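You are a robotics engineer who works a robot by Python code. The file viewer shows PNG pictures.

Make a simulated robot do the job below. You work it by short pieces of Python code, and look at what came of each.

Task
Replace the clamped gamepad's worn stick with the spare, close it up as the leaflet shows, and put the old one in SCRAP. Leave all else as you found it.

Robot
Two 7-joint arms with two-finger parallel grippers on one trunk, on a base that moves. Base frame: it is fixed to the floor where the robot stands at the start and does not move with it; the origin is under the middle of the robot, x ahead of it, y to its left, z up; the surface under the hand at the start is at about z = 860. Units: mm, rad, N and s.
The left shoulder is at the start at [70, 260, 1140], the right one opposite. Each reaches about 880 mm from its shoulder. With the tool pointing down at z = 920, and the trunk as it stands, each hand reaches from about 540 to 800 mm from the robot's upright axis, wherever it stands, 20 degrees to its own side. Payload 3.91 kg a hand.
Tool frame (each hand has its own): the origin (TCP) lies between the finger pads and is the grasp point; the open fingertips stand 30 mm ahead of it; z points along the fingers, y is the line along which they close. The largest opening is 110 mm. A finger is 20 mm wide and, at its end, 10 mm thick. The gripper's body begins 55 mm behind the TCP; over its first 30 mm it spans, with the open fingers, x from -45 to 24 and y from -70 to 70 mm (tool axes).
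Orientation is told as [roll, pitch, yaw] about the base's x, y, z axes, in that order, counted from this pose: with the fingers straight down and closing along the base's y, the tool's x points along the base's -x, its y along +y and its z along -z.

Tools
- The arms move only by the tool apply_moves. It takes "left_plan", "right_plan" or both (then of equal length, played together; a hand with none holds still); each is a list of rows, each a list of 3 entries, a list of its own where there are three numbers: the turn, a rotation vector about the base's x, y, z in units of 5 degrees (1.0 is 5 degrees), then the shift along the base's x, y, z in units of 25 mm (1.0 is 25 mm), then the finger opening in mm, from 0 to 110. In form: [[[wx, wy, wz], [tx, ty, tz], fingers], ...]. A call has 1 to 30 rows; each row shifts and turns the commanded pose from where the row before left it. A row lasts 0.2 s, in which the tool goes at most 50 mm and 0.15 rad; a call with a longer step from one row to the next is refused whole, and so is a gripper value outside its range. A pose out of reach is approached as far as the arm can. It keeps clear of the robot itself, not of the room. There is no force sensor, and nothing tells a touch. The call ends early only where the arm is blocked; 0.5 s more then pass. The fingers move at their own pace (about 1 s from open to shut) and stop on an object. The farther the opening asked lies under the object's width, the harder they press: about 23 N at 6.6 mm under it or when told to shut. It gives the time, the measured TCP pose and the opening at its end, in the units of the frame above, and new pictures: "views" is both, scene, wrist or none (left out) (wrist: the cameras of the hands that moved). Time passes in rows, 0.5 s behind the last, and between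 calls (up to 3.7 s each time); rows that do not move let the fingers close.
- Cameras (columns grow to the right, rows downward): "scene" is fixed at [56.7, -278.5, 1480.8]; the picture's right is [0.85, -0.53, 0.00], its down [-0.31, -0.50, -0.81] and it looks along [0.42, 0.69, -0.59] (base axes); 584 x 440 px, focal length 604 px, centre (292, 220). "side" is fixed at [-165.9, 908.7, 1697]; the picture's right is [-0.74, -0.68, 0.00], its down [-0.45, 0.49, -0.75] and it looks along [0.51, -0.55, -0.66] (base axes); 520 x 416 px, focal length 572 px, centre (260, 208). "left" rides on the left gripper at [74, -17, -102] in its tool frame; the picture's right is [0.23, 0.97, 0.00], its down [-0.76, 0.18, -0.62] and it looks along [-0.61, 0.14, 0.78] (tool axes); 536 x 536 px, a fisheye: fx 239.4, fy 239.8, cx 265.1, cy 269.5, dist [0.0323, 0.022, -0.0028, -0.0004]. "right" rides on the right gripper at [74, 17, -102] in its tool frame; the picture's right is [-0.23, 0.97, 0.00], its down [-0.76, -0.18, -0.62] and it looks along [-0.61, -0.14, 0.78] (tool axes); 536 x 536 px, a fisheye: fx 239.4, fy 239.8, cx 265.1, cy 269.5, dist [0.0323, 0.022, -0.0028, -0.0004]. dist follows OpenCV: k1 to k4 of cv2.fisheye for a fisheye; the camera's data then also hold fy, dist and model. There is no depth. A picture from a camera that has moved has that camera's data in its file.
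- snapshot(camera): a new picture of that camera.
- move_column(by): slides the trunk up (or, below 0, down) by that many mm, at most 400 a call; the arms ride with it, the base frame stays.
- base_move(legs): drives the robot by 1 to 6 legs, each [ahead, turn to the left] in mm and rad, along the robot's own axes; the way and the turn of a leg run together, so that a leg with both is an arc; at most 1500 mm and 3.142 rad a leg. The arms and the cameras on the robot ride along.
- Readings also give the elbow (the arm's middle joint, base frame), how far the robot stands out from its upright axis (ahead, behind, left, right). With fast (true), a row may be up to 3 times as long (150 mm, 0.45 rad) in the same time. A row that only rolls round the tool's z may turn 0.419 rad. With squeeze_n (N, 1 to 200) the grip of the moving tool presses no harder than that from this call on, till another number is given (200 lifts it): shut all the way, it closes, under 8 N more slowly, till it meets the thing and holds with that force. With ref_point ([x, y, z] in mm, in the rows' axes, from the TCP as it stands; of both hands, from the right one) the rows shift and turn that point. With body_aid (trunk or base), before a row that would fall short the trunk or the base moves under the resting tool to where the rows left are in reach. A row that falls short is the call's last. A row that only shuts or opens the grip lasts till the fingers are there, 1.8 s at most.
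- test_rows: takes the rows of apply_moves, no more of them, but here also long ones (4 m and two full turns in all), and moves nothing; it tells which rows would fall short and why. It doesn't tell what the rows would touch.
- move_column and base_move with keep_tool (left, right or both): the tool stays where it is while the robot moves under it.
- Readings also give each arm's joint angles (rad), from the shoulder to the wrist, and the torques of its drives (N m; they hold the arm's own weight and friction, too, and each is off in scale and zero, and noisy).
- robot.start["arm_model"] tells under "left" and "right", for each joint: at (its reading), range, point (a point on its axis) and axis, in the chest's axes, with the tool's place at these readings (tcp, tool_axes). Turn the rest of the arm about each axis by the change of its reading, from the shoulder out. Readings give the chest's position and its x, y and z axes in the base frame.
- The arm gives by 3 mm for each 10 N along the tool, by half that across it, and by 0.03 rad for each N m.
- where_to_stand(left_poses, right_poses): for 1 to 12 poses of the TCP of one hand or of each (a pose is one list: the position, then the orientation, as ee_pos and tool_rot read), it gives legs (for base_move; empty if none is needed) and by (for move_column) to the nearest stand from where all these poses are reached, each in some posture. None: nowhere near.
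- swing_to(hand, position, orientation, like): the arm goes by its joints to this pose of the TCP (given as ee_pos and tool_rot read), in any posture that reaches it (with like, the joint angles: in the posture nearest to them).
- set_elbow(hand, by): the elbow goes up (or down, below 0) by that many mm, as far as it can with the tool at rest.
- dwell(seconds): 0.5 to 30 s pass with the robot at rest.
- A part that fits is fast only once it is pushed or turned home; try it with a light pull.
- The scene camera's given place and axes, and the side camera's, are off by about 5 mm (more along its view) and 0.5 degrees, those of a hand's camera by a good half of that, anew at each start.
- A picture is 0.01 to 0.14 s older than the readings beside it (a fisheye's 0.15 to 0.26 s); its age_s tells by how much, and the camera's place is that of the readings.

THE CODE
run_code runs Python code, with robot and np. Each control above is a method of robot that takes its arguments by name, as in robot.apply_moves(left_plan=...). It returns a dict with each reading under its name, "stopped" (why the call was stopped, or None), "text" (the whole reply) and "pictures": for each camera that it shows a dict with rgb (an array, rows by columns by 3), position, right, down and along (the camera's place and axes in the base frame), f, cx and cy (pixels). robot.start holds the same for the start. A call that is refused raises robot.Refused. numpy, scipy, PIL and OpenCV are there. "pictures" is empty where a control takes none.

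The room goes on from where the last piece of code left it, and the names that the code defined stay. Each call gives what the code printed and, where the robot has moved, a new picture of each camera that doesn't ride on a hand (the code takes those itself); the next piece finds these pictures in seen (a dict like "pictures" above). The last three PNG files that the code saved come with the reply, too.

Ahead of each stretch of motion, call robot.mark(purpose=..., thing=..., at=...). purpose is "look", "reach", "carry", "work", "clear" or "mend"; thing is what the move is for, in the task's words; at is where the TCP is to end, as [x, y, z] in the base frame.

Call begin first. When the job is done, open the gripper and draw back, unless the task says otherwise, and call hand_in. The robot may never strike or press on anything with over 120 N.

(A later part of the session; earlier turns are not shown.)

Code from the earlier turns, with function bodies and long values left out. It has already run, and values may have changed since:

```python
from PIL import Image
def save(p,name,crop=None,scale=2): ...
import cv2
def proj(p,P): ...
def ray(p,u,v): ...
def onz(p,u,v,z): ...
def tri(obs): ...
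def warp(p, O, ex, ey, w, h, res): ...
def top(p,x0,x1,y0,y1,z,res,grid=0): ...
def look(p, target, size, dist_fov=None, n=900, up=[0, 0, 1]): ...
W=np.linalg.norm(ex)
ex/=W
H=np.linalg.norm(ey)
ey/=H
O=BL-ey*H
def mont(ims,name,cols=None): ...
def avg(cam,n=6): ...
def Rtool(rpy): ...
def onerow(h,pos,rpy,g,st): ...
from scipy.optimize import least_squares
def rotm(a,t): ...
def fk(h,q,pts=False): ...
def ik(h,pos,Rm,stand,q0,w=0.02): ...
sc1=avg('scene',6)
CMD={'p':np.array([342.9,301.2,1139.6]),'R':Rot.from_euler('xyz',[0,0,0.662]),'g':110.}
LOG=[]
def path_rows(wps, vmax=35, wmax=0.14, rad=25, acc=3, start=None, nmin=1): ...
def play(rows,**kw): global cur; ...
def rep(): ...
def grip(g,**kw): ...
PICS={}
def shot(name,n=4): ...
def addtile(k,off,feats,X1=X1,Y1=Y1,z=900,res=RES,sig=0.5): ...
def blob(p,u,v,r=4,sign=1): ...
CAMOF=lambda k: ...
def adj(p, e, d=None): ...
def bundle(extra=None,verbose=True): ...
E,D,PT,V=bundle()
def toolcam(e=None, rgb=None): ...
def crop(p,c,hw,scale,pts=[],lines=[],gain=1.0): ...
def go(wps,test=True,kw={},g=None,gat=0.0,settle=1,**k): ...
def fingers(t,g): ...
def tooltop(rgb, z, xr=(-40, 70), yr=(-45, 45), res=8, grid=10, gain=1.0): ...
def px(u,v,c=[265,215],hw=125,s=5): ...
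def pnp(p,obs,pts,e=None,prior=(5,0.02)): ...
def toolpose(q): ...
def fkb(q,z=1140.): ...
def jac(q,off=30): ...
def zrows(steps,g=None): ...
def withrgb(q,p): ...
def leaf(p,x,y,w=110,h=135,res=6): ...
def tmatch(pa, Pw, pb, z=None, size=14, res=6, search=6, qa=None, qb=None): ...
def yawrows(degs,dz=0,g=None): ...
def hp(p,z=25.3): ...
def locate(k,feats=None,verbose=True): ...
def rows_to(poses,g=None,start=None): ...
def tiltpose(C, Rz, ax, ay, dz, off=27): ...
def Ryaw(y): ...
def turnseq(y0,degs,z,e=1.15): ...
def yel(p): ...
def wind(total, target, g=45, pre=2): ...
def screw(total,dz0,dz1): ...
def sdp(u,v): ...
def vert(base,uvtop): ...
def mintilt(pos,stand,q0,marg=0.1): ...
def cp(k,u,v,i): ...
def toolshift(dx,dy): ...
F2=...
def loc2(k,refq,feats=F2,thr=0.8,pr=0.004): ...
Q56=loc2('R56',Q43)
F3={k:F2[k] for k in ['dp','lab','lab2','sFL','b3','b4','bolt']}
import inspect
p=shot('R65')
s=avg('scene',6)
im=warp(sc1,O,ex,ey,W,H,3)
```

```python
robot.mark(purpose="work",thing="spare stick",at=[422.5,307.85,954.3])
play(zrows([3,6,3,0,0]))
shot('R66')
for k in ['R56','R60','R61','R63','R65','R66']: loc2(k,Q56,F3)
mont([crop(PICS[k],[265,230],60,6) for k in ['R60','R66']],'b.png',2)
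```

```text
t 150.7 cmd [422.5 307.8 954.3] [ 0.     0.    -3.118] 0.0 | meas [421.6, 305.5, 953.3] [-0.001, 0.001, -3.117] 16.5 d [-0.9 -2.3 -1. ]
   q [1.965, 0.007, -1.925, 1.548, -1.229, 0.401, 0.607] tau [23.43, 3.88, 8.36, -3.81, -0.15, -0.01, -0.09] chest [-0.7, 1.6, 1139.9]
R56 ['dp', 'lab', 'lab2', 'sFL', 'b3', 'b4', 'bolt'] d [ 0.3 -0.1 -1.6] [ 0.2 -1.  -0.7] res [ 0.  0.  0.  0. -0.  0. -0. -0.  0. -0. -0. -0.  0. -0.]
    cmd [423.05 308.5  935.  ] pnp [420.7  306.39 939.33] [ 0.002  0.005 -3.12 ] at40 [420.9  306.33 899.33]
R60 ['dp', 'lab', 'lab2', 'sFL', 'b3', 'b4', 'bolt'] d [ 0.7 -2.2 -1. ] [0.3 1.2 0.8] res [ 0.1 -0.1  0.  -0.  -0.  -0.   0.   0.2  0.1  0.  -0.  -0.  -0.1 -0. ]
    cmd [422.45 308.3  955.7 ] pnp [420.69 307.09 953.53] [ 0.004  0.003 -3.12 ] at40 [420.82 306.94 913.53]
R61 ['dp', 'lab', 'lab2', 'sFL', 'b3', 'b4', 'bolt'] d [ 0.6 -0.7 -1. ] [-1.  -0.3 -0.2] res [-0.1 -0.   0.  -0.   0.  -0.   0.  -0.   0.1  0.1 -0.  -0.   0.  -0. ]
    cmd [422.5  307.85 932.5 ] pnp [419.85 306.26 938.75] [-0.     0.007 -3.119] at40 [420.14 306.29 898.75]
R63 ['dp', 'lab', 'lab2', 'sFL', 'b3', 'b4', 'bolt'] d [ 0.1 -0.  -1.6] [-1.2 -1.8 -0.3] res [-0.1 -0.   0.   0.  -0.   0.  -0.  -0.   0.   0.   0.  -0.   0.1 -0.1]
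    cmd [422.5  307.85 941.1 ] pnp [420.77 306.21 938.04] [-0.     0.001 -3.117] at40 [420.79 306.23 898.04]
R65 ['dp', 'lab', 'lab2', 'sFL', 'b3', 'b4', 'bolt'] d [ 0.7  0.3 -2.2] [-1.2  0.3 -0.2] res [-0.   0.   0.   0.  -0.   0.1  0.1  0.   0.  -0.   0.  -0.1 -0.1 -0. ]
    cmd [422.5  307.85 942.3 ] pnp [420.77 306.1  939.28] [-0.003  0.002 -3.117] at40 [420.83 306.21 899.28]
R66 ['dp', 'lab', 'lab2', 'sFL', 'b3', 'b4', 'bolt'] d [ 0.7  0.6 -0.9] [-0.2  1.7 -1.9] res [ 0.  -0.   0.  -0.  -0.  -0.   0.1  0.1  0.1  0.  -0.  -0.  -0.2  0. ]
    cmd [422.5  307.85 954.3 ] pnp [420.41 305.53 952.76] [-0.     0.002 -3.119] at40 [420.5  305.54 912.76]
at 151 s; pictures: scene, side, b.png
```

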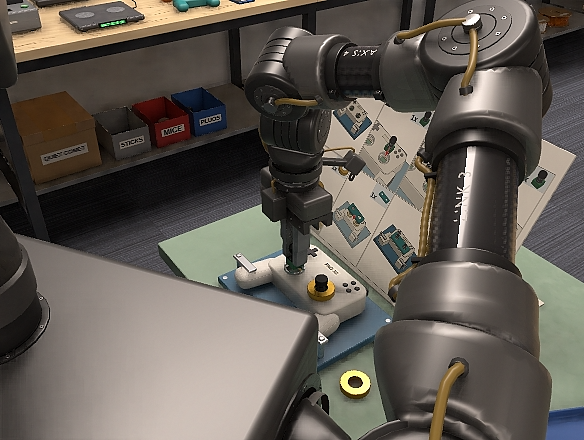

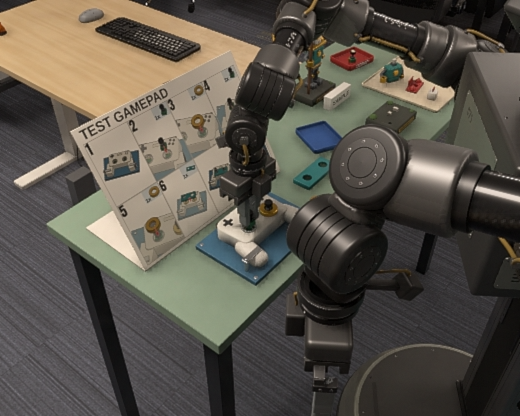

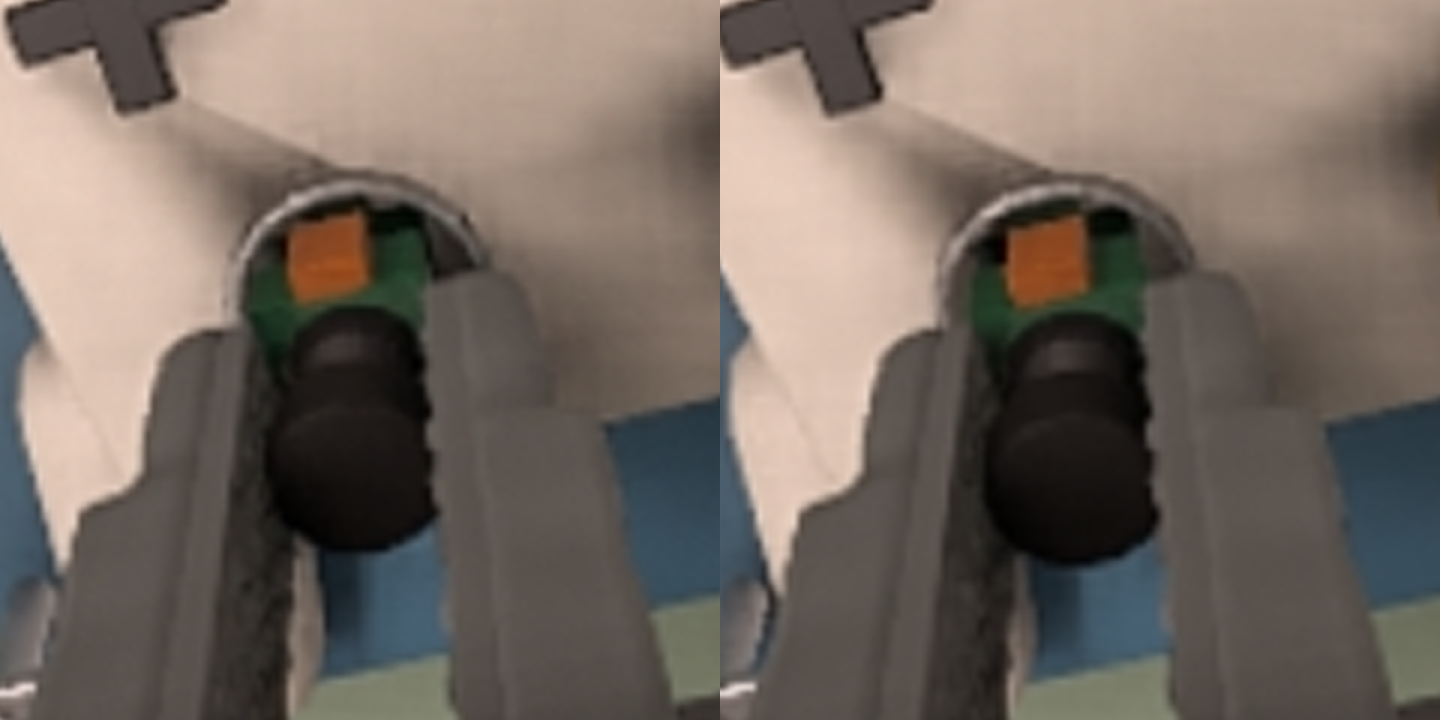

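```python
robot.mark(purpose="work",thing="spare stick",at=[422.7,308.4,933.5])
rows=[[[0,0,0],[0.2/25,0.55/25,-1.5/25],0.0]]+zrows([-3.5,-4.5,-4.5,-3.5,-2.3,-1.0,0,0])
play(rows)
shot('R67');loc2('R67',Q56,F3)
play(zrows([2.5,3.0,0]))
shot('R68');loc2('R68',Q56,F3)
mont([crop(PICS[k],[265,230],60,4) for k in ['R62','R67','R68']],'b.png',3)
```

```text
t 152.6 cmd [422.7 308.4 933.5] [ 0.     0.    -3.118] 0.0 | meas [420.3, 306.5, 939.5] [-0.002, 0.003, -3.117] 16.5 d [-2.4 -1.9  6. ]
   q [1.946, 0.0, -1.957, 1.548, -1.194, 0.38, 0.616] tau [18.3, 2.96, 5.52, -2.05, 0.04, 0.05, -0.15] chest [-1.7, 0.1, 1141.4]
R67 ['dp', 'lab', 'lab2', 'sFL', 'b3', 'b4', 'bolt'] d [ 0.9  0.3 -0.4] [-0.6  0.6 -0.5] res [ 0.   0.   0.   0.1 -0.   0.   0.1  0.   0.  -0.   0.  -0.1 -0.1 -0. ]
    cmd [422.7 308.4 933.5] pnp [420.68 306.3  937.25] [-0.002  0.004 -3.119] at40 [420.82 306.38 897.25]
t 153.3 cmd [422.7 308.4 939. ] [ 0.     0.    -3.118] 0.0 | meas [420.4, 306.7, 939.6] [0.0, 0.0, -3.117] 16.5 d [-2.3 -1.7  0.6]
   q [1.948, 0.0, -1.955, 1.55, -1.196, 0.384, 0.616] tau [22.95, 4.75, 7.93, -3.28, -0.02, -0.15, -0.15] chest [-0.6, -0.4, 1139.4]
R68 ['dp', 'lab', 'lab2', 'sFL', 'b3', 'b4', 'bolt'] d [ 0.4 -0.9 -0.8] [-0.8  0.3 -1. ] res [ 0.   0.   0.   0.1 -0.   0.   0.1  0.   0.  -0.   0.  -0.1 -0.1 -0. ]
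    cmd [422.7 308.4 939. ] pnp [420.77 306.43 937.32] [ 0.     0.001 -3.12 ] at40 [420.82 306.42 897.32]
at 153 s; pictures: scene, side, b.png
```

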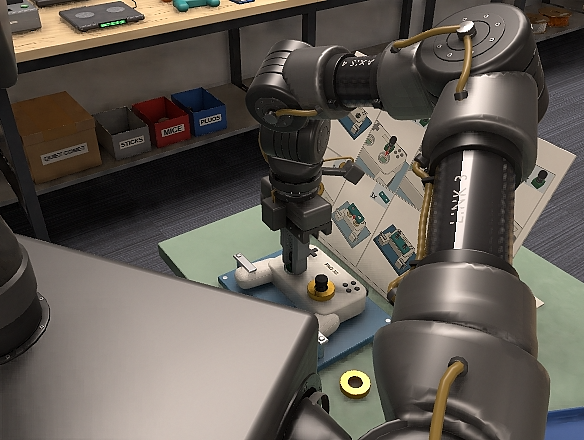

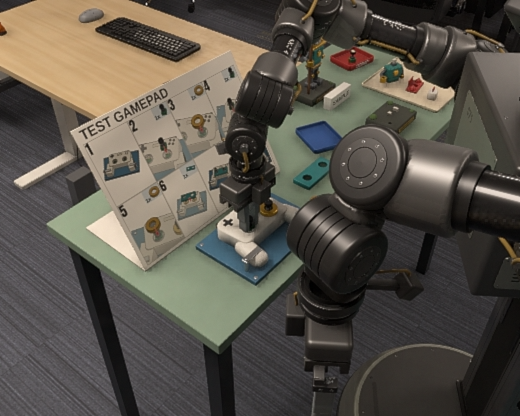

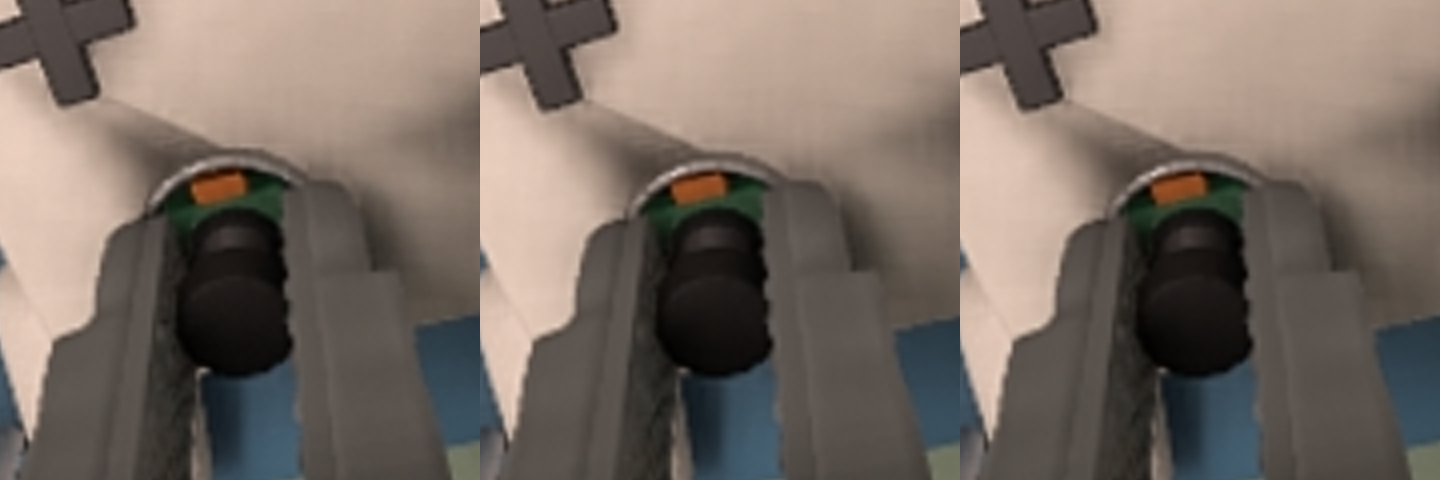

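```python
robot.mark(purpose="clear",thing="spare stick",at=[422.7,308.4,939])
grip(36)
shot('R69',6);q69=loc2('R69',Q56,F3);q42=loc2('R42',Q56,F3)
ims=[]
for q_ in (q42,q69):
    for z in (902,):
        ims.append(warp(q_,[420.8+25,306.35+25,z],[0,-1,0],[-1,0,0],50,50,14))
mont(ims,'a.png',2)
mont([crop(PICS[k],[265,230],45,8,gain=1.3) for k in ['R42','R69']],'b.png',2)
```

```text
t 153.9 cmd [422.7 308.4 939. ] [ 0.     0.    -3.118] 36 | meas [420.4, 307.0, 939.5] [0.0, 0.0, -3.117] 36.6 d [-2.3 -1.4  0.5]
   q [1.946, 0.0, -1.955, 1.548, -1.196, 0.384, 0.616] tau [23.51, 4.11, 8.01, -3.91, -0.28, -0.01, -0.17] chest [-0.6, -0.4, 1139.6]
R69 ['dp', 'lab', 'lab2', 'sFL', 'b3', 'b4'] d [ 0.3 -0.8 -0.8] [-0.7 -0.   0.2] res [-0. -0.  0.  0. -0.  0.  0. -0.  0.  0.  0. -0.]
    cmd [422.7 308.4 939. ] pnp [420.71 306.8  937.19] [-0.     0.002 -3.118] at40 [420.78 306.8  897.19]
R42 ['dp', 'lab', 'lab2', 'sFL', 'b3', 'b4'] d [ 1.3 -0.  -1. ] [-0.7  0.  -0.1] res [-0.1 -0.  -0.   0.  -0.  -0.   0.  -0.   0.1  0.  -0.  -0. ]
    cmd [420.9 306.9 942. ] pnp [419.76 306.95 940.01] [ 0.001  0.001 -3.08 ] at40 [419.8  306.91 900.01]
at 154 s; pictures: scene, side, a.png, b.png
```

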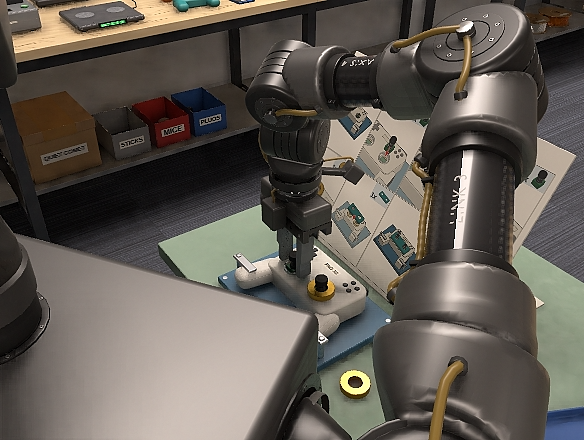

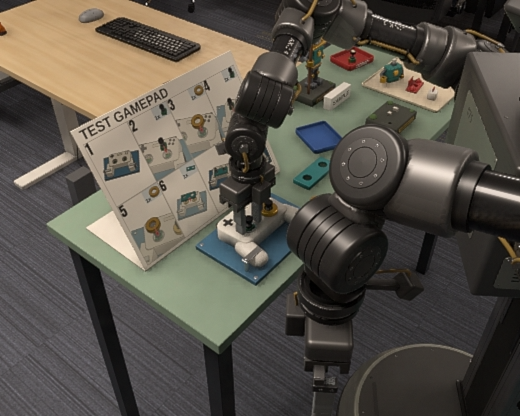

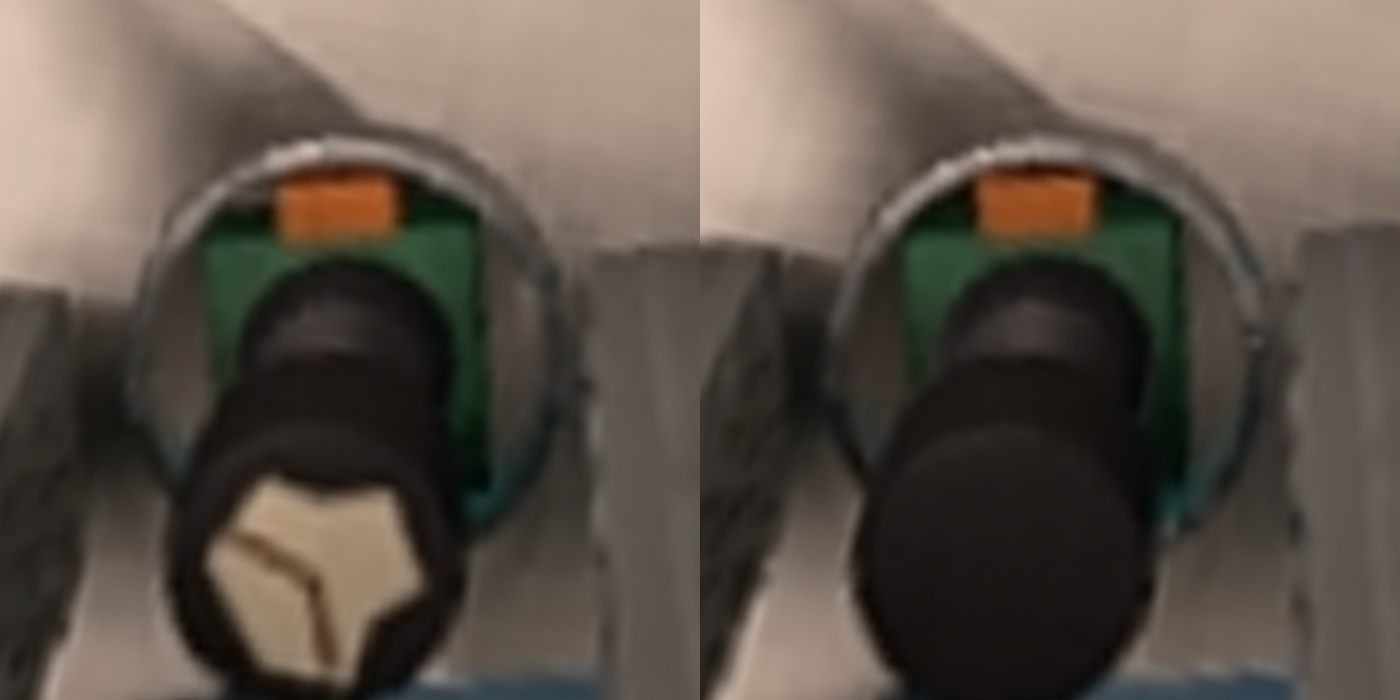

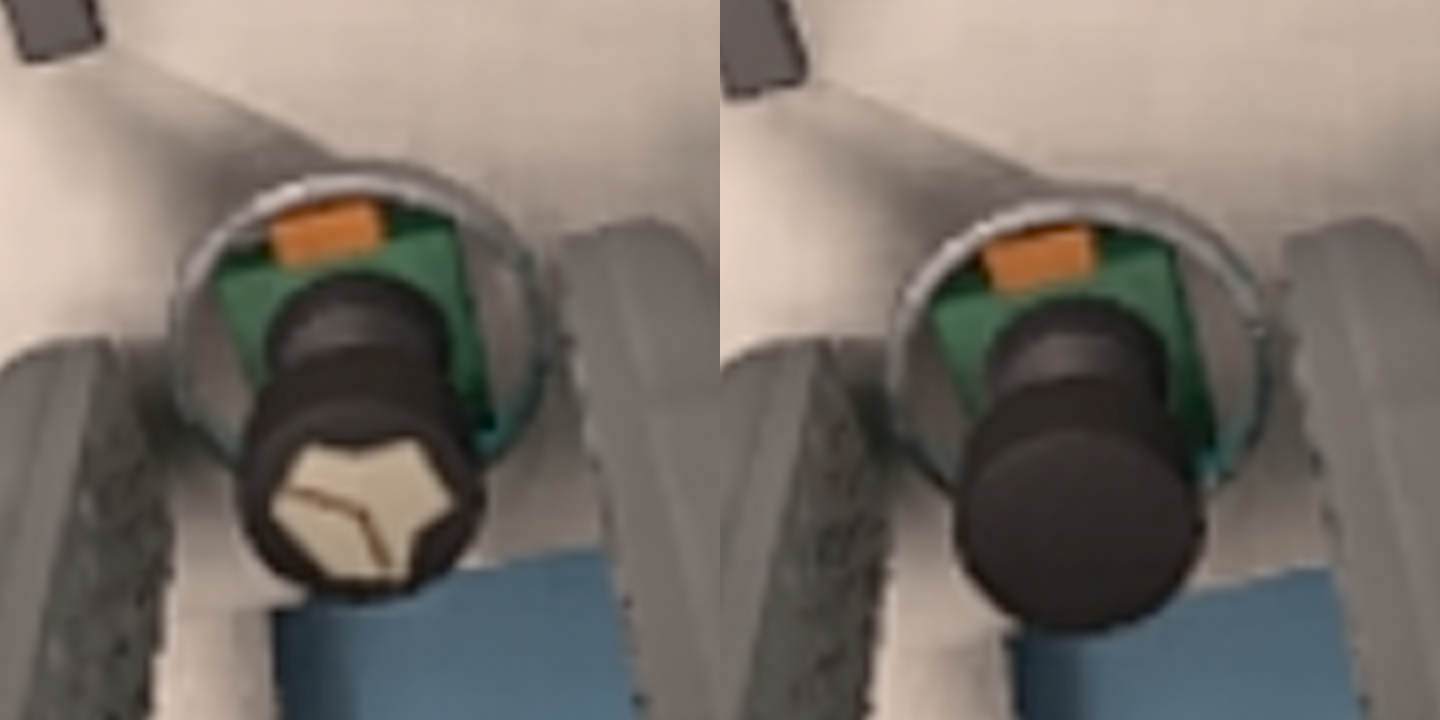

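```python
robot.mark(purpose="reach",thing="ring",at=[393.3,113.3,891])
go([([422.7,308.4,978],None),([393.3,113.3,972],[0,0,-1.55]),([393.3,113.3,906],None)],g=50,gat=0.1,vmax=32,rad=[25,35],settle=2)
shot('R70',6)
mont([tooltop(PICS['R41']['rgb'],22,(-35,35),(-35,35),res=10),tooltop(PICS['R70']['rgb'],37,(-35,35),(-35,35),res=10)],'a.png',2)
Image.fromarray(PICS['R70']['rgb']).resize((1072,1072),Image.BICUBIC).save('b.png')
```

```text
18 rows
t 157.6 cmd [393.3 113.3 906. ] [ 0.    0.   -1.55] 50.0 | meas [392.4, 112.9, 905.9] [0.002, -0.001, -1.55] 50.3 d [-0.9 -0.4 -0.1]
   q [1.993, 0.342, -2.019, 2.356, -1.086, 0.08, -0.557] tau [19.75, 1.52, 7.27, -1.74, -0.22, -0.03, -0.13] chest [-0.5, 0.8, 1141.3]
at 158 s; pictures: scene, side, a.png, b.png
```

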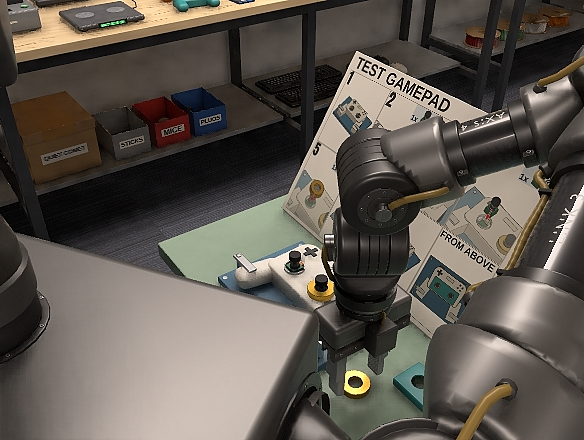

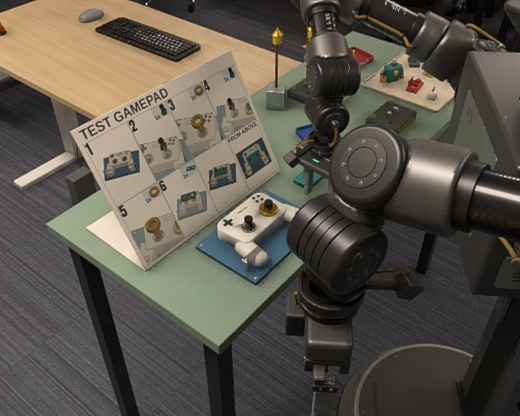

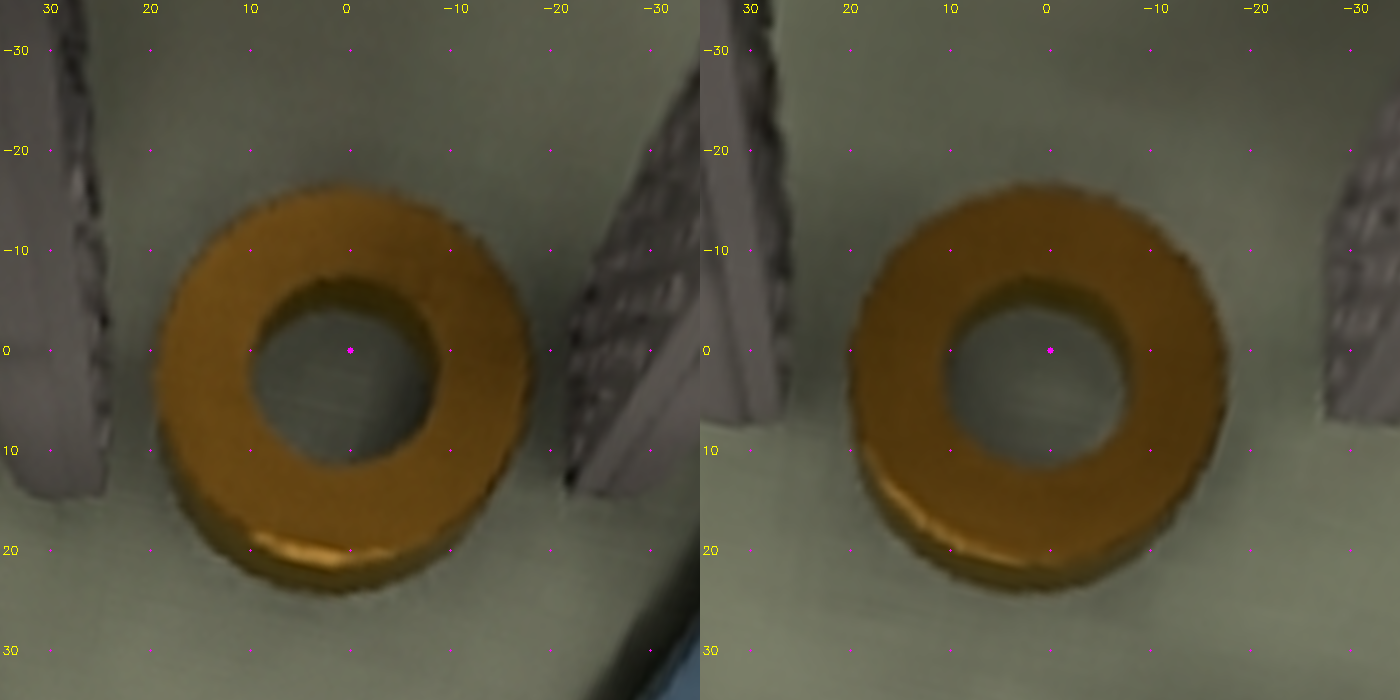

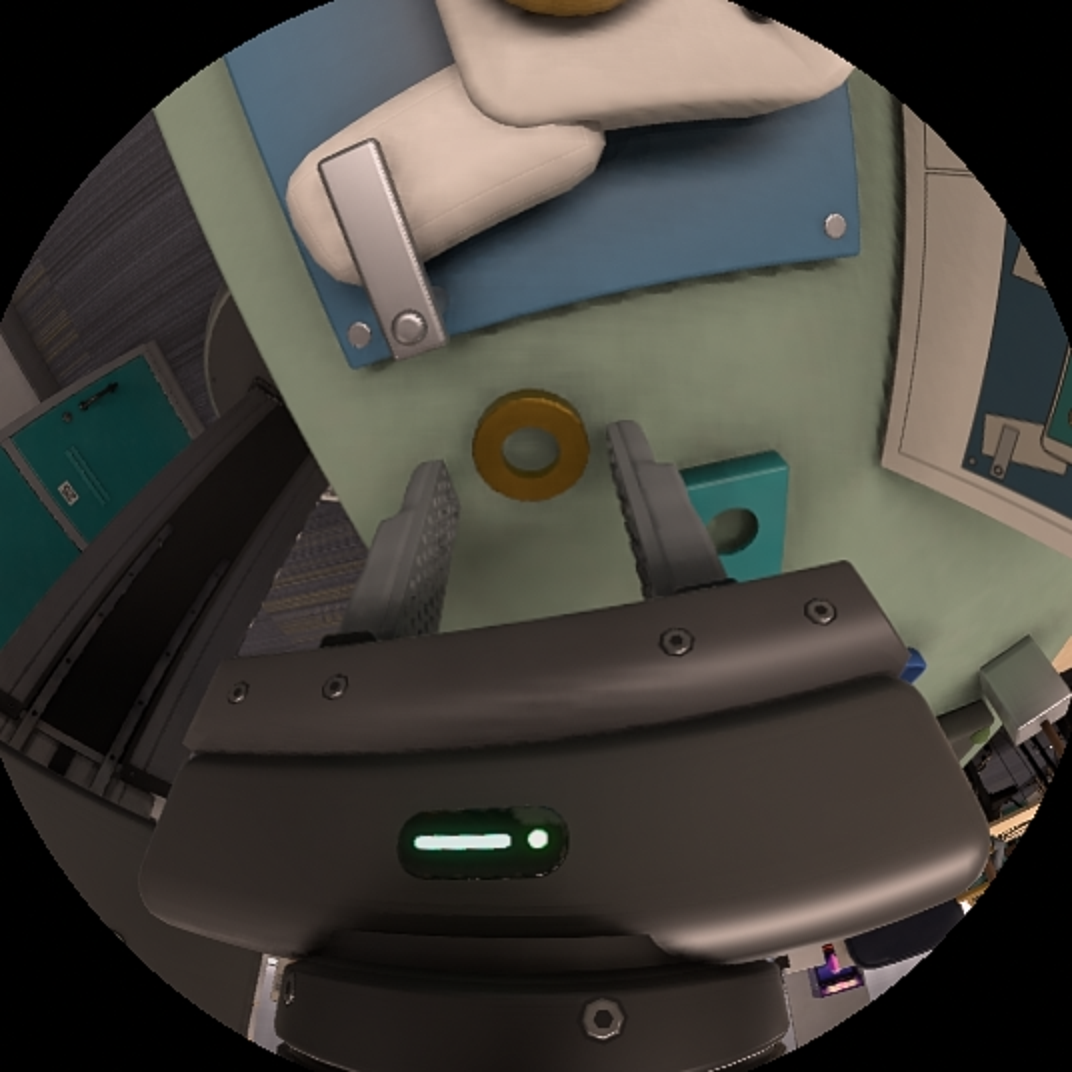

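```python
from scipy.ndimage import map_coordinates, gaussian_filter1d
def edgepts(cam,img,C,r,angs,sign,w=2.0):
    # radial search in plane z=C[2]; returns pixel positions of the strongest edge
    out=[]
    s=np.linspace(-w,w,81)
    for a in angs:
        P=np.array([[C[0]+(r+d)*np.cos(a),C[1]+(r+d)*np.sin(a),C[2]] for d in s])
        uv=np.array([proj(cam,p_) for p_ in P])
        v=map_coordinates(img,[uv[:,1],uv[:,0]],order=3)
        g=gaussian_filter1d(v,4,order=1)*sign
        k=np.argmax(g[5:-5])+5
        out.append(uv[k])
    return np.array(out)
def circfit(cam,uv,z):
    P=np.array([onz(cam,u_,z) for u_ in uv])[:,:2]
    s=least_squares(lambda c:np.hypot(*(P-c[:2]).T)-c[2],[P[:,0].mean(),P[:,1].mean(),10],loss='soft_l1',f_scale=0.15)
    return s.x,np.std(s.fun)
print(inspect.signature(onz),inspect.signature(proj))
def ringfit(k,z,c0=(1,1),show=True):
    p=PICS[k];t=toolcam(E['right'],p['rgb']);a=p['rgb'].astype(float)
    img=a[...,0]-a[...,2]-0.0*a[...,1]
    C=np.array([c0[0],c0[1],z],float)
    for it in range(3):
        uo=edgepts(t,img,C,19,np.radians(np.linspace(120,260,30)),-1)
        ui=edgepts(t,img,C,9.75,np.radians(np.linspace(-60,80,24)),1)
        Po=np.array([onz(t,u_,z) for u_ in uo])[:,:2];Pi=np.array([onz(t,u_,z) for u_ in ui])[:,:2]
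        s=least_squares(lambda c:np.r_[np.hypot(*(Po-c[:2]).T)-c[2],np.hypot(*(Pi-c[:2]).T)-c[3]],[C[0],C[1],19,9.75],loss='soft_l1',f_scale=0.1)
        C[:2]=s.x[:2]
    print(k,z,s.x.round(2),np.std(s.fun).round(2))
    return crop(p,proj(t,C),45,5,pts=list(uo)+list(ui),gain=1.4)
ims=[ringfit(k,z) for k,z in [('R38',22),('R39',22),('R40',22),('R41',22),('R41',23.2),('R70',38)]]
mont(ims,'a.png',3)
```

```text
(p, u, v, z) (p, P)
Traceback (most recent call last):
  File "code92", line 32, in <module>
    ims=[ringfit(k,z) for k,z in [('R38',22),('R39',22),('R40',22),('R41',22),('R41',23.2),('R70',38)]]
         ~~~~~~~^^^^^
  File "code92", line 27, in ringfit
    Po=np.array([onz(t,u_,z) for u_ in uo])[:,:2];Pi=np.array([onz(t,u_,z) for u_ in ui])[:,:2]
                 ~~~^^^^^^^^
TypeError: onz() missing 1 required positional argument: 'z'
at 158 s; pictures: none, as the robot has not moved
```

```python
def onz2(t,uv,z): return np.array([onz(t,u_[0],u_[1],z) for u_ in uv])[:,:2]
def ringfit(k,z,c0=(1,1),ao=(120,260),ai=(-60,80)):
    p=PICS[k];t=toolcam(E['right'],p['rgb']);a=p['rgb'].astype(float)
    img=a[...,0]-a[...,2]
    C=np.array([c0[0],c0[1],z],float)
    for it in range(3):
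        uo=edgepts(t,img,C,19,np.radians(np.linspace(*ao,30)),-1)
        ui=edgepts(t,img,C,9.75,np.radians(np.linspace(*ai,24)),1)
        Po=onz2(t,uo,z);Pi=onz2(t,ui,z)
        s=least_squares(lambda c:np.r_[np.hypot(*(Po-c[:2]).T)-c[2],np.hypot(*(Pi-c[:2]).T)-c[3]],[C[0],C[1],19,9.75],loss='soft_l1',f_scale=0.1)
        C[:2]=s.x[:2]
    print(k,z,s.x.round(2),np.std(s.fun).round(2))
    return crop(p,proj(t,C),45,5,pts=list(uo)+list(ui),gain=1.4)
ims=[ringfit(k,z) for k,z in [('R38',22),('R39',22),('R40',22),('R41',22),('R41',23.2),('R70',38)]]
mont(ims,'a.png',3)
for k in ['R36','R37','R38','R39','R40','R41']: print(k,PICS[k]['cmd']['p'],PICS[k]['meas'])
```

```text
R38 22 [ 1.46  0.46 18.85  9.24] 0.26
R39 22 [ 1.48  0.5  18.73  9.45] 0.13
R40 22 [ 1.53  0.45 18.77  9.32] 0.12
R41 22 [ 2.32  0.58 18.56  9.26] 0.12
R41 23.2 [ 1.63  0.42 18.73  9.35] 0.12
R70 38 [ 1.81  1.07 18.8   9.51] 0.15
R36 [420.9 306.9 939.6] (array([421.3, 307.1, 937.2]), array([ 0.   , -0.003,  0.329]), 38.3)
R37 [420.9 306.9 936.6] (array([421.2, 306.7, 937.2]), array([-0.003,  0.001,  1.198]), 38.3)
R38 [420.9 306.9 940.1] (array([420.7, 307.4, 940.5]), array([-0.002, -0.003, -2.465]), 38.4)
R39 [421.1  306.65 972.1 ] (array([420.6, 305.9, 971.8]), array([-0.002, -0.003, -2.467]), 38.4)
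R40 [392.  112.  890.8] (array([392.2, 112.3, 890.5]), array([ 0.   , -0.002, -2.467]), 38.4)
R41 [392.  112.  890.8] (array([392.2, 112.2, 890.5]), array([ 0.   , -0.002, -2.465]), 48.4)
at 158 s; pictures: a.png
```

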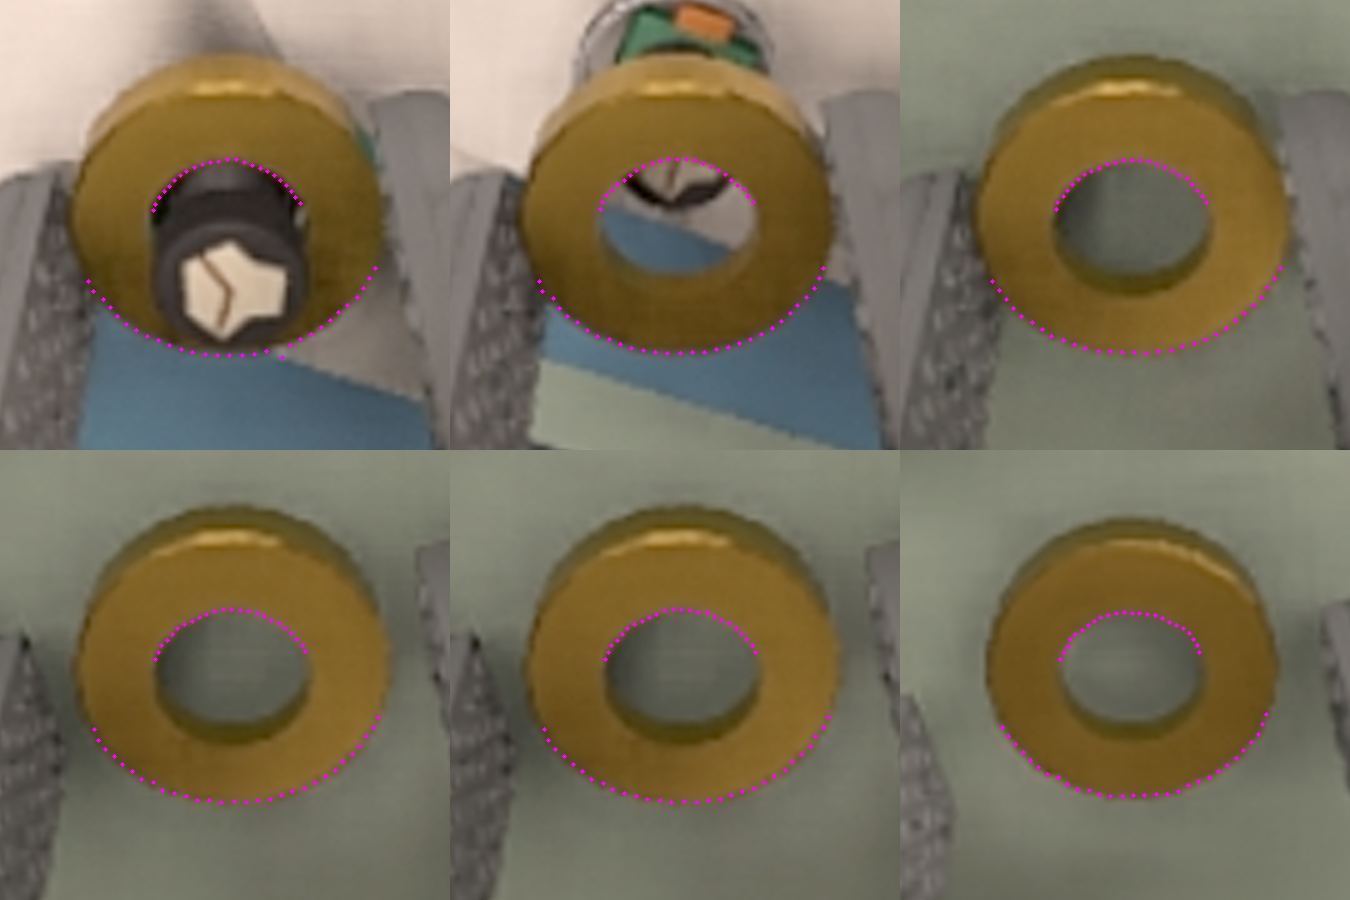

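```python
tgt=CMD['p']+toolshift(0.6,0.6);tgt[2]=891.3
robot.mark(purpose="reach",thing="ring",at=[float(x) for x in tgt.round(1)])
d=(tgt-CMD['p'])/25
rows=[[[0,0,0],[float(d[0]*a),float(d[1]*a),float(d[2]*b)],45.0] for a,b in [(0.6,0.25),(0.4,0.4),(0,0.25),(0,0.1)]]+[[[0,0,0],[0,0,0],45.0]]+[[[0,0,0],[0,0,0],22.0]]+[[[0,0,0],[0,0,0],22.0]]
play(rows)
shot('R71',6)
mont([ringfit('R71',23.2),ringfit('R40',22)],'a.png',2)
```

```text
t 159.7 cmd [393.9 113.9 891.3] [ 0.    0.   -1.55] 22.0 | meas [392.9, 111.4, 890.2] [0.002, -0.001, -1.548] 37.9 d [-1.  -2.5 -1.1]
   q [1.955, 0.335, -2.037, 2.344, -1.087, 0.038, -0.569] tau [19.73, 1.91, 6.96, -1.57, -0.16, 0.0, -0.19] chest [-0.7, 0.8, 1141.3]
R71 23.2 [ 1.32  0.29 18.74  9.59] 0.11
R40 22 [ 1.53  0.45 18.77  9.32] 0.12
at 160 s; pictures: scene, side, a.png
```

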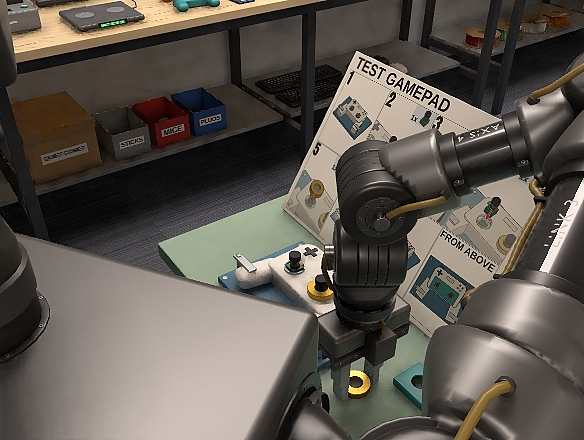

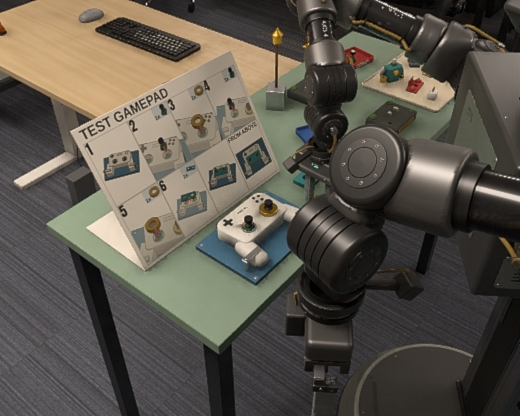

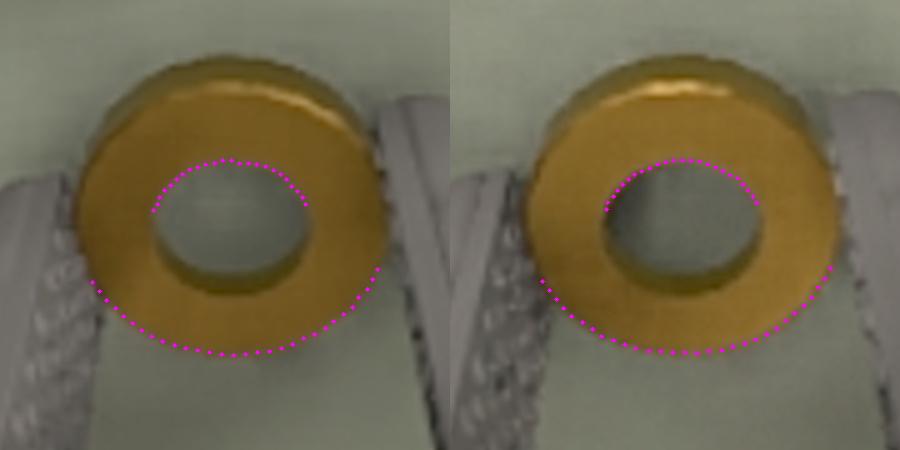

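```python
robot.mark(purpose="carry",thing="ring",at=[422.4,308.1,939])
go([([393.9,113.9,974],[0,0,-1.2]),([422.4,308.1,978],[0,0,0.25]),([422.4,308.1,966],[0,0,0.325])],vmax=32,rad=[40,12],settle=2)
shot('R72',6)
print(F2.keys(),F3.keys())
mont([ringfit('R72',23.2),crop(PICS['R72'],[265,230],60,6,gain=1.3),crop(PICS['R36'],[265,230],60,6,gain=1.3)],'a.png',3)
mont([cv2.resize(PICS[k]['rgb'],(804,804),interpolation=cv2.INTER_CUBIC) for k in ['R72','R36']],'b.png',2)
```

```text
18 rows
t 163.4 cmd [422.4 308.1 966. ] [0.    0.    0.325] 22.0 | meas [420.8, 305.5, 965.5] [0.001, 0.003, 0.324] 37.9 d [-1.6 -2.6 -0.5]
   q [2.098, -0.031, -2.11, 1.59, -0.998, 0.518, -2.745] tau [23.19, 6.02, 7.52, -4.23, -0.06, -0.03, -0.14] chest [-0.6, 0.7, 1141.2]
dict_keys(['dp', 'lab', 'lab2', 'sFL', 'b3', 'b4', 'sFR', 'bolt']) dict_keys(['dp', 'lab', 'lab2', 'sFL', 'b3', 'b4', 'bolt'])
R72 23.2 [ 1.51  0.29 18.81  9.24] 0.16
at 163 s; pictures: scene, side, b.png
```

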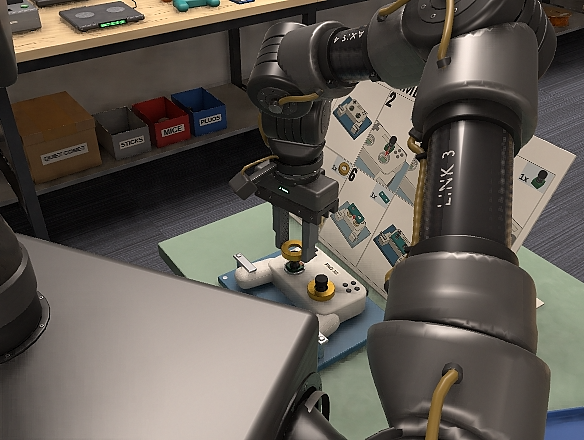

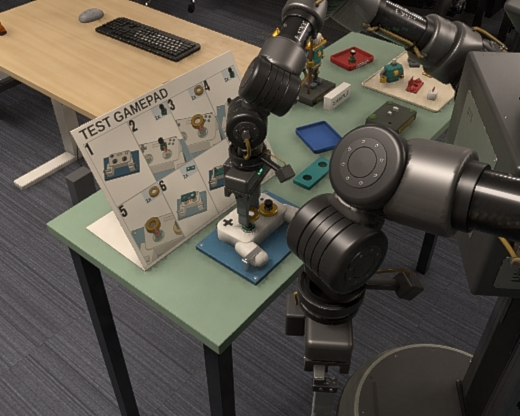

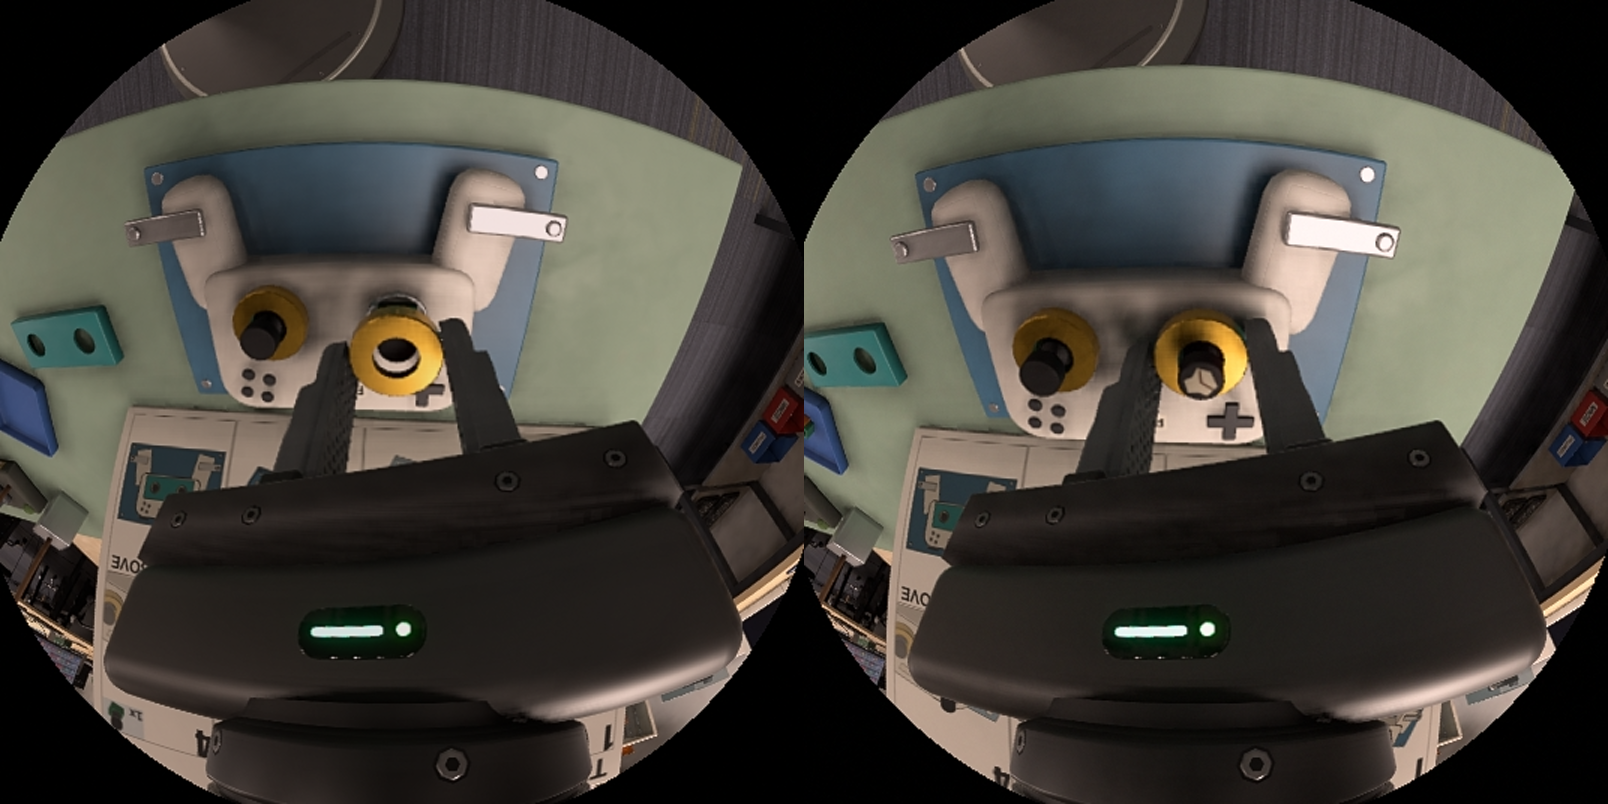

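```python
print({k:np.round(v,1) for k,v in PT.items()})
print({k:(np.round(v[0],1),v[1]) for k,v in F2.items()})
q36=adj(PICS['R36'],E['right']);q72=adj(PICS['R72'],E['right'])
ims=[]
for q_ in (q36,q72):
    im=cv2.resize(q_['rgb'][60:320,60:420],None,fx=4,fy=4,interpolation=cv2.INTER_CUBIC)
    for k,P_ in list(PT.items())+[(k,v[0]) for k,v in F2.items()]:
        uv=proj(q_,P_);c_=(int((uv[0]-60+.5)*4),int((uv[1]-60+.5)*4));cv2.circle(im,c_,2,(255,0,255),-1);cv2.putText(im,k,c_,0,0.5,(0,255,0),1)
    ims.append(im)
Image.fromarray(ims[0]).save('a.png');Image.fromarray(ims[1]).save('b.png')
```

```text
{'FL': array([442.3, 331.1, 911.8]), 'FR': array([449. , 219.9, 913. ]), 'NL': array([396.2, 328.2, 913.2]), 'NR': array([403.3, 216.9, 912.9]), 'b1': array([474.9, 233.7, 901.5]), 'b2': array([472.3, 221.4, 901.4]), 'b3': array([462.5, 236.5, 901.4]), 'b4': array([459.9, 224.2, 901.7]), 'dp': array([461.3, 325. , 901.5]), 'good': array([424.8, 242.2, 926.8]), 'sFL': array([480.5, 384.2, 866.8]), 'sFR': array([493.8, 174.1, 867.3]), 'sNL': array([338.2, 375.2, 867.7]), 'sNR': array([352. , 165.3, 867. ]), 'worn': array([420.7, 306.4, 927. ])}
{'dp': (array([461.3, 325. , 901.5]), 13), 'lab': (array([464.5, 280. , 901. ]), 8), 'lab2': (array([465.5, 270. , 901. ]), 6), 'sFL': (array([480.5, 384.2, 866.8]), 6), 'b3': (array([462.5, 236.5, 901.4]), 5), 'b4': (array([459.9, 224.2, 901.7]), 5), 'sFR': (array([493.8, 174.1, 867.3]), 6), 'bolt': (array([363.3, 374.8, 899.6]), 6)}
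at 163 s; pictures: a.png, b.png
```

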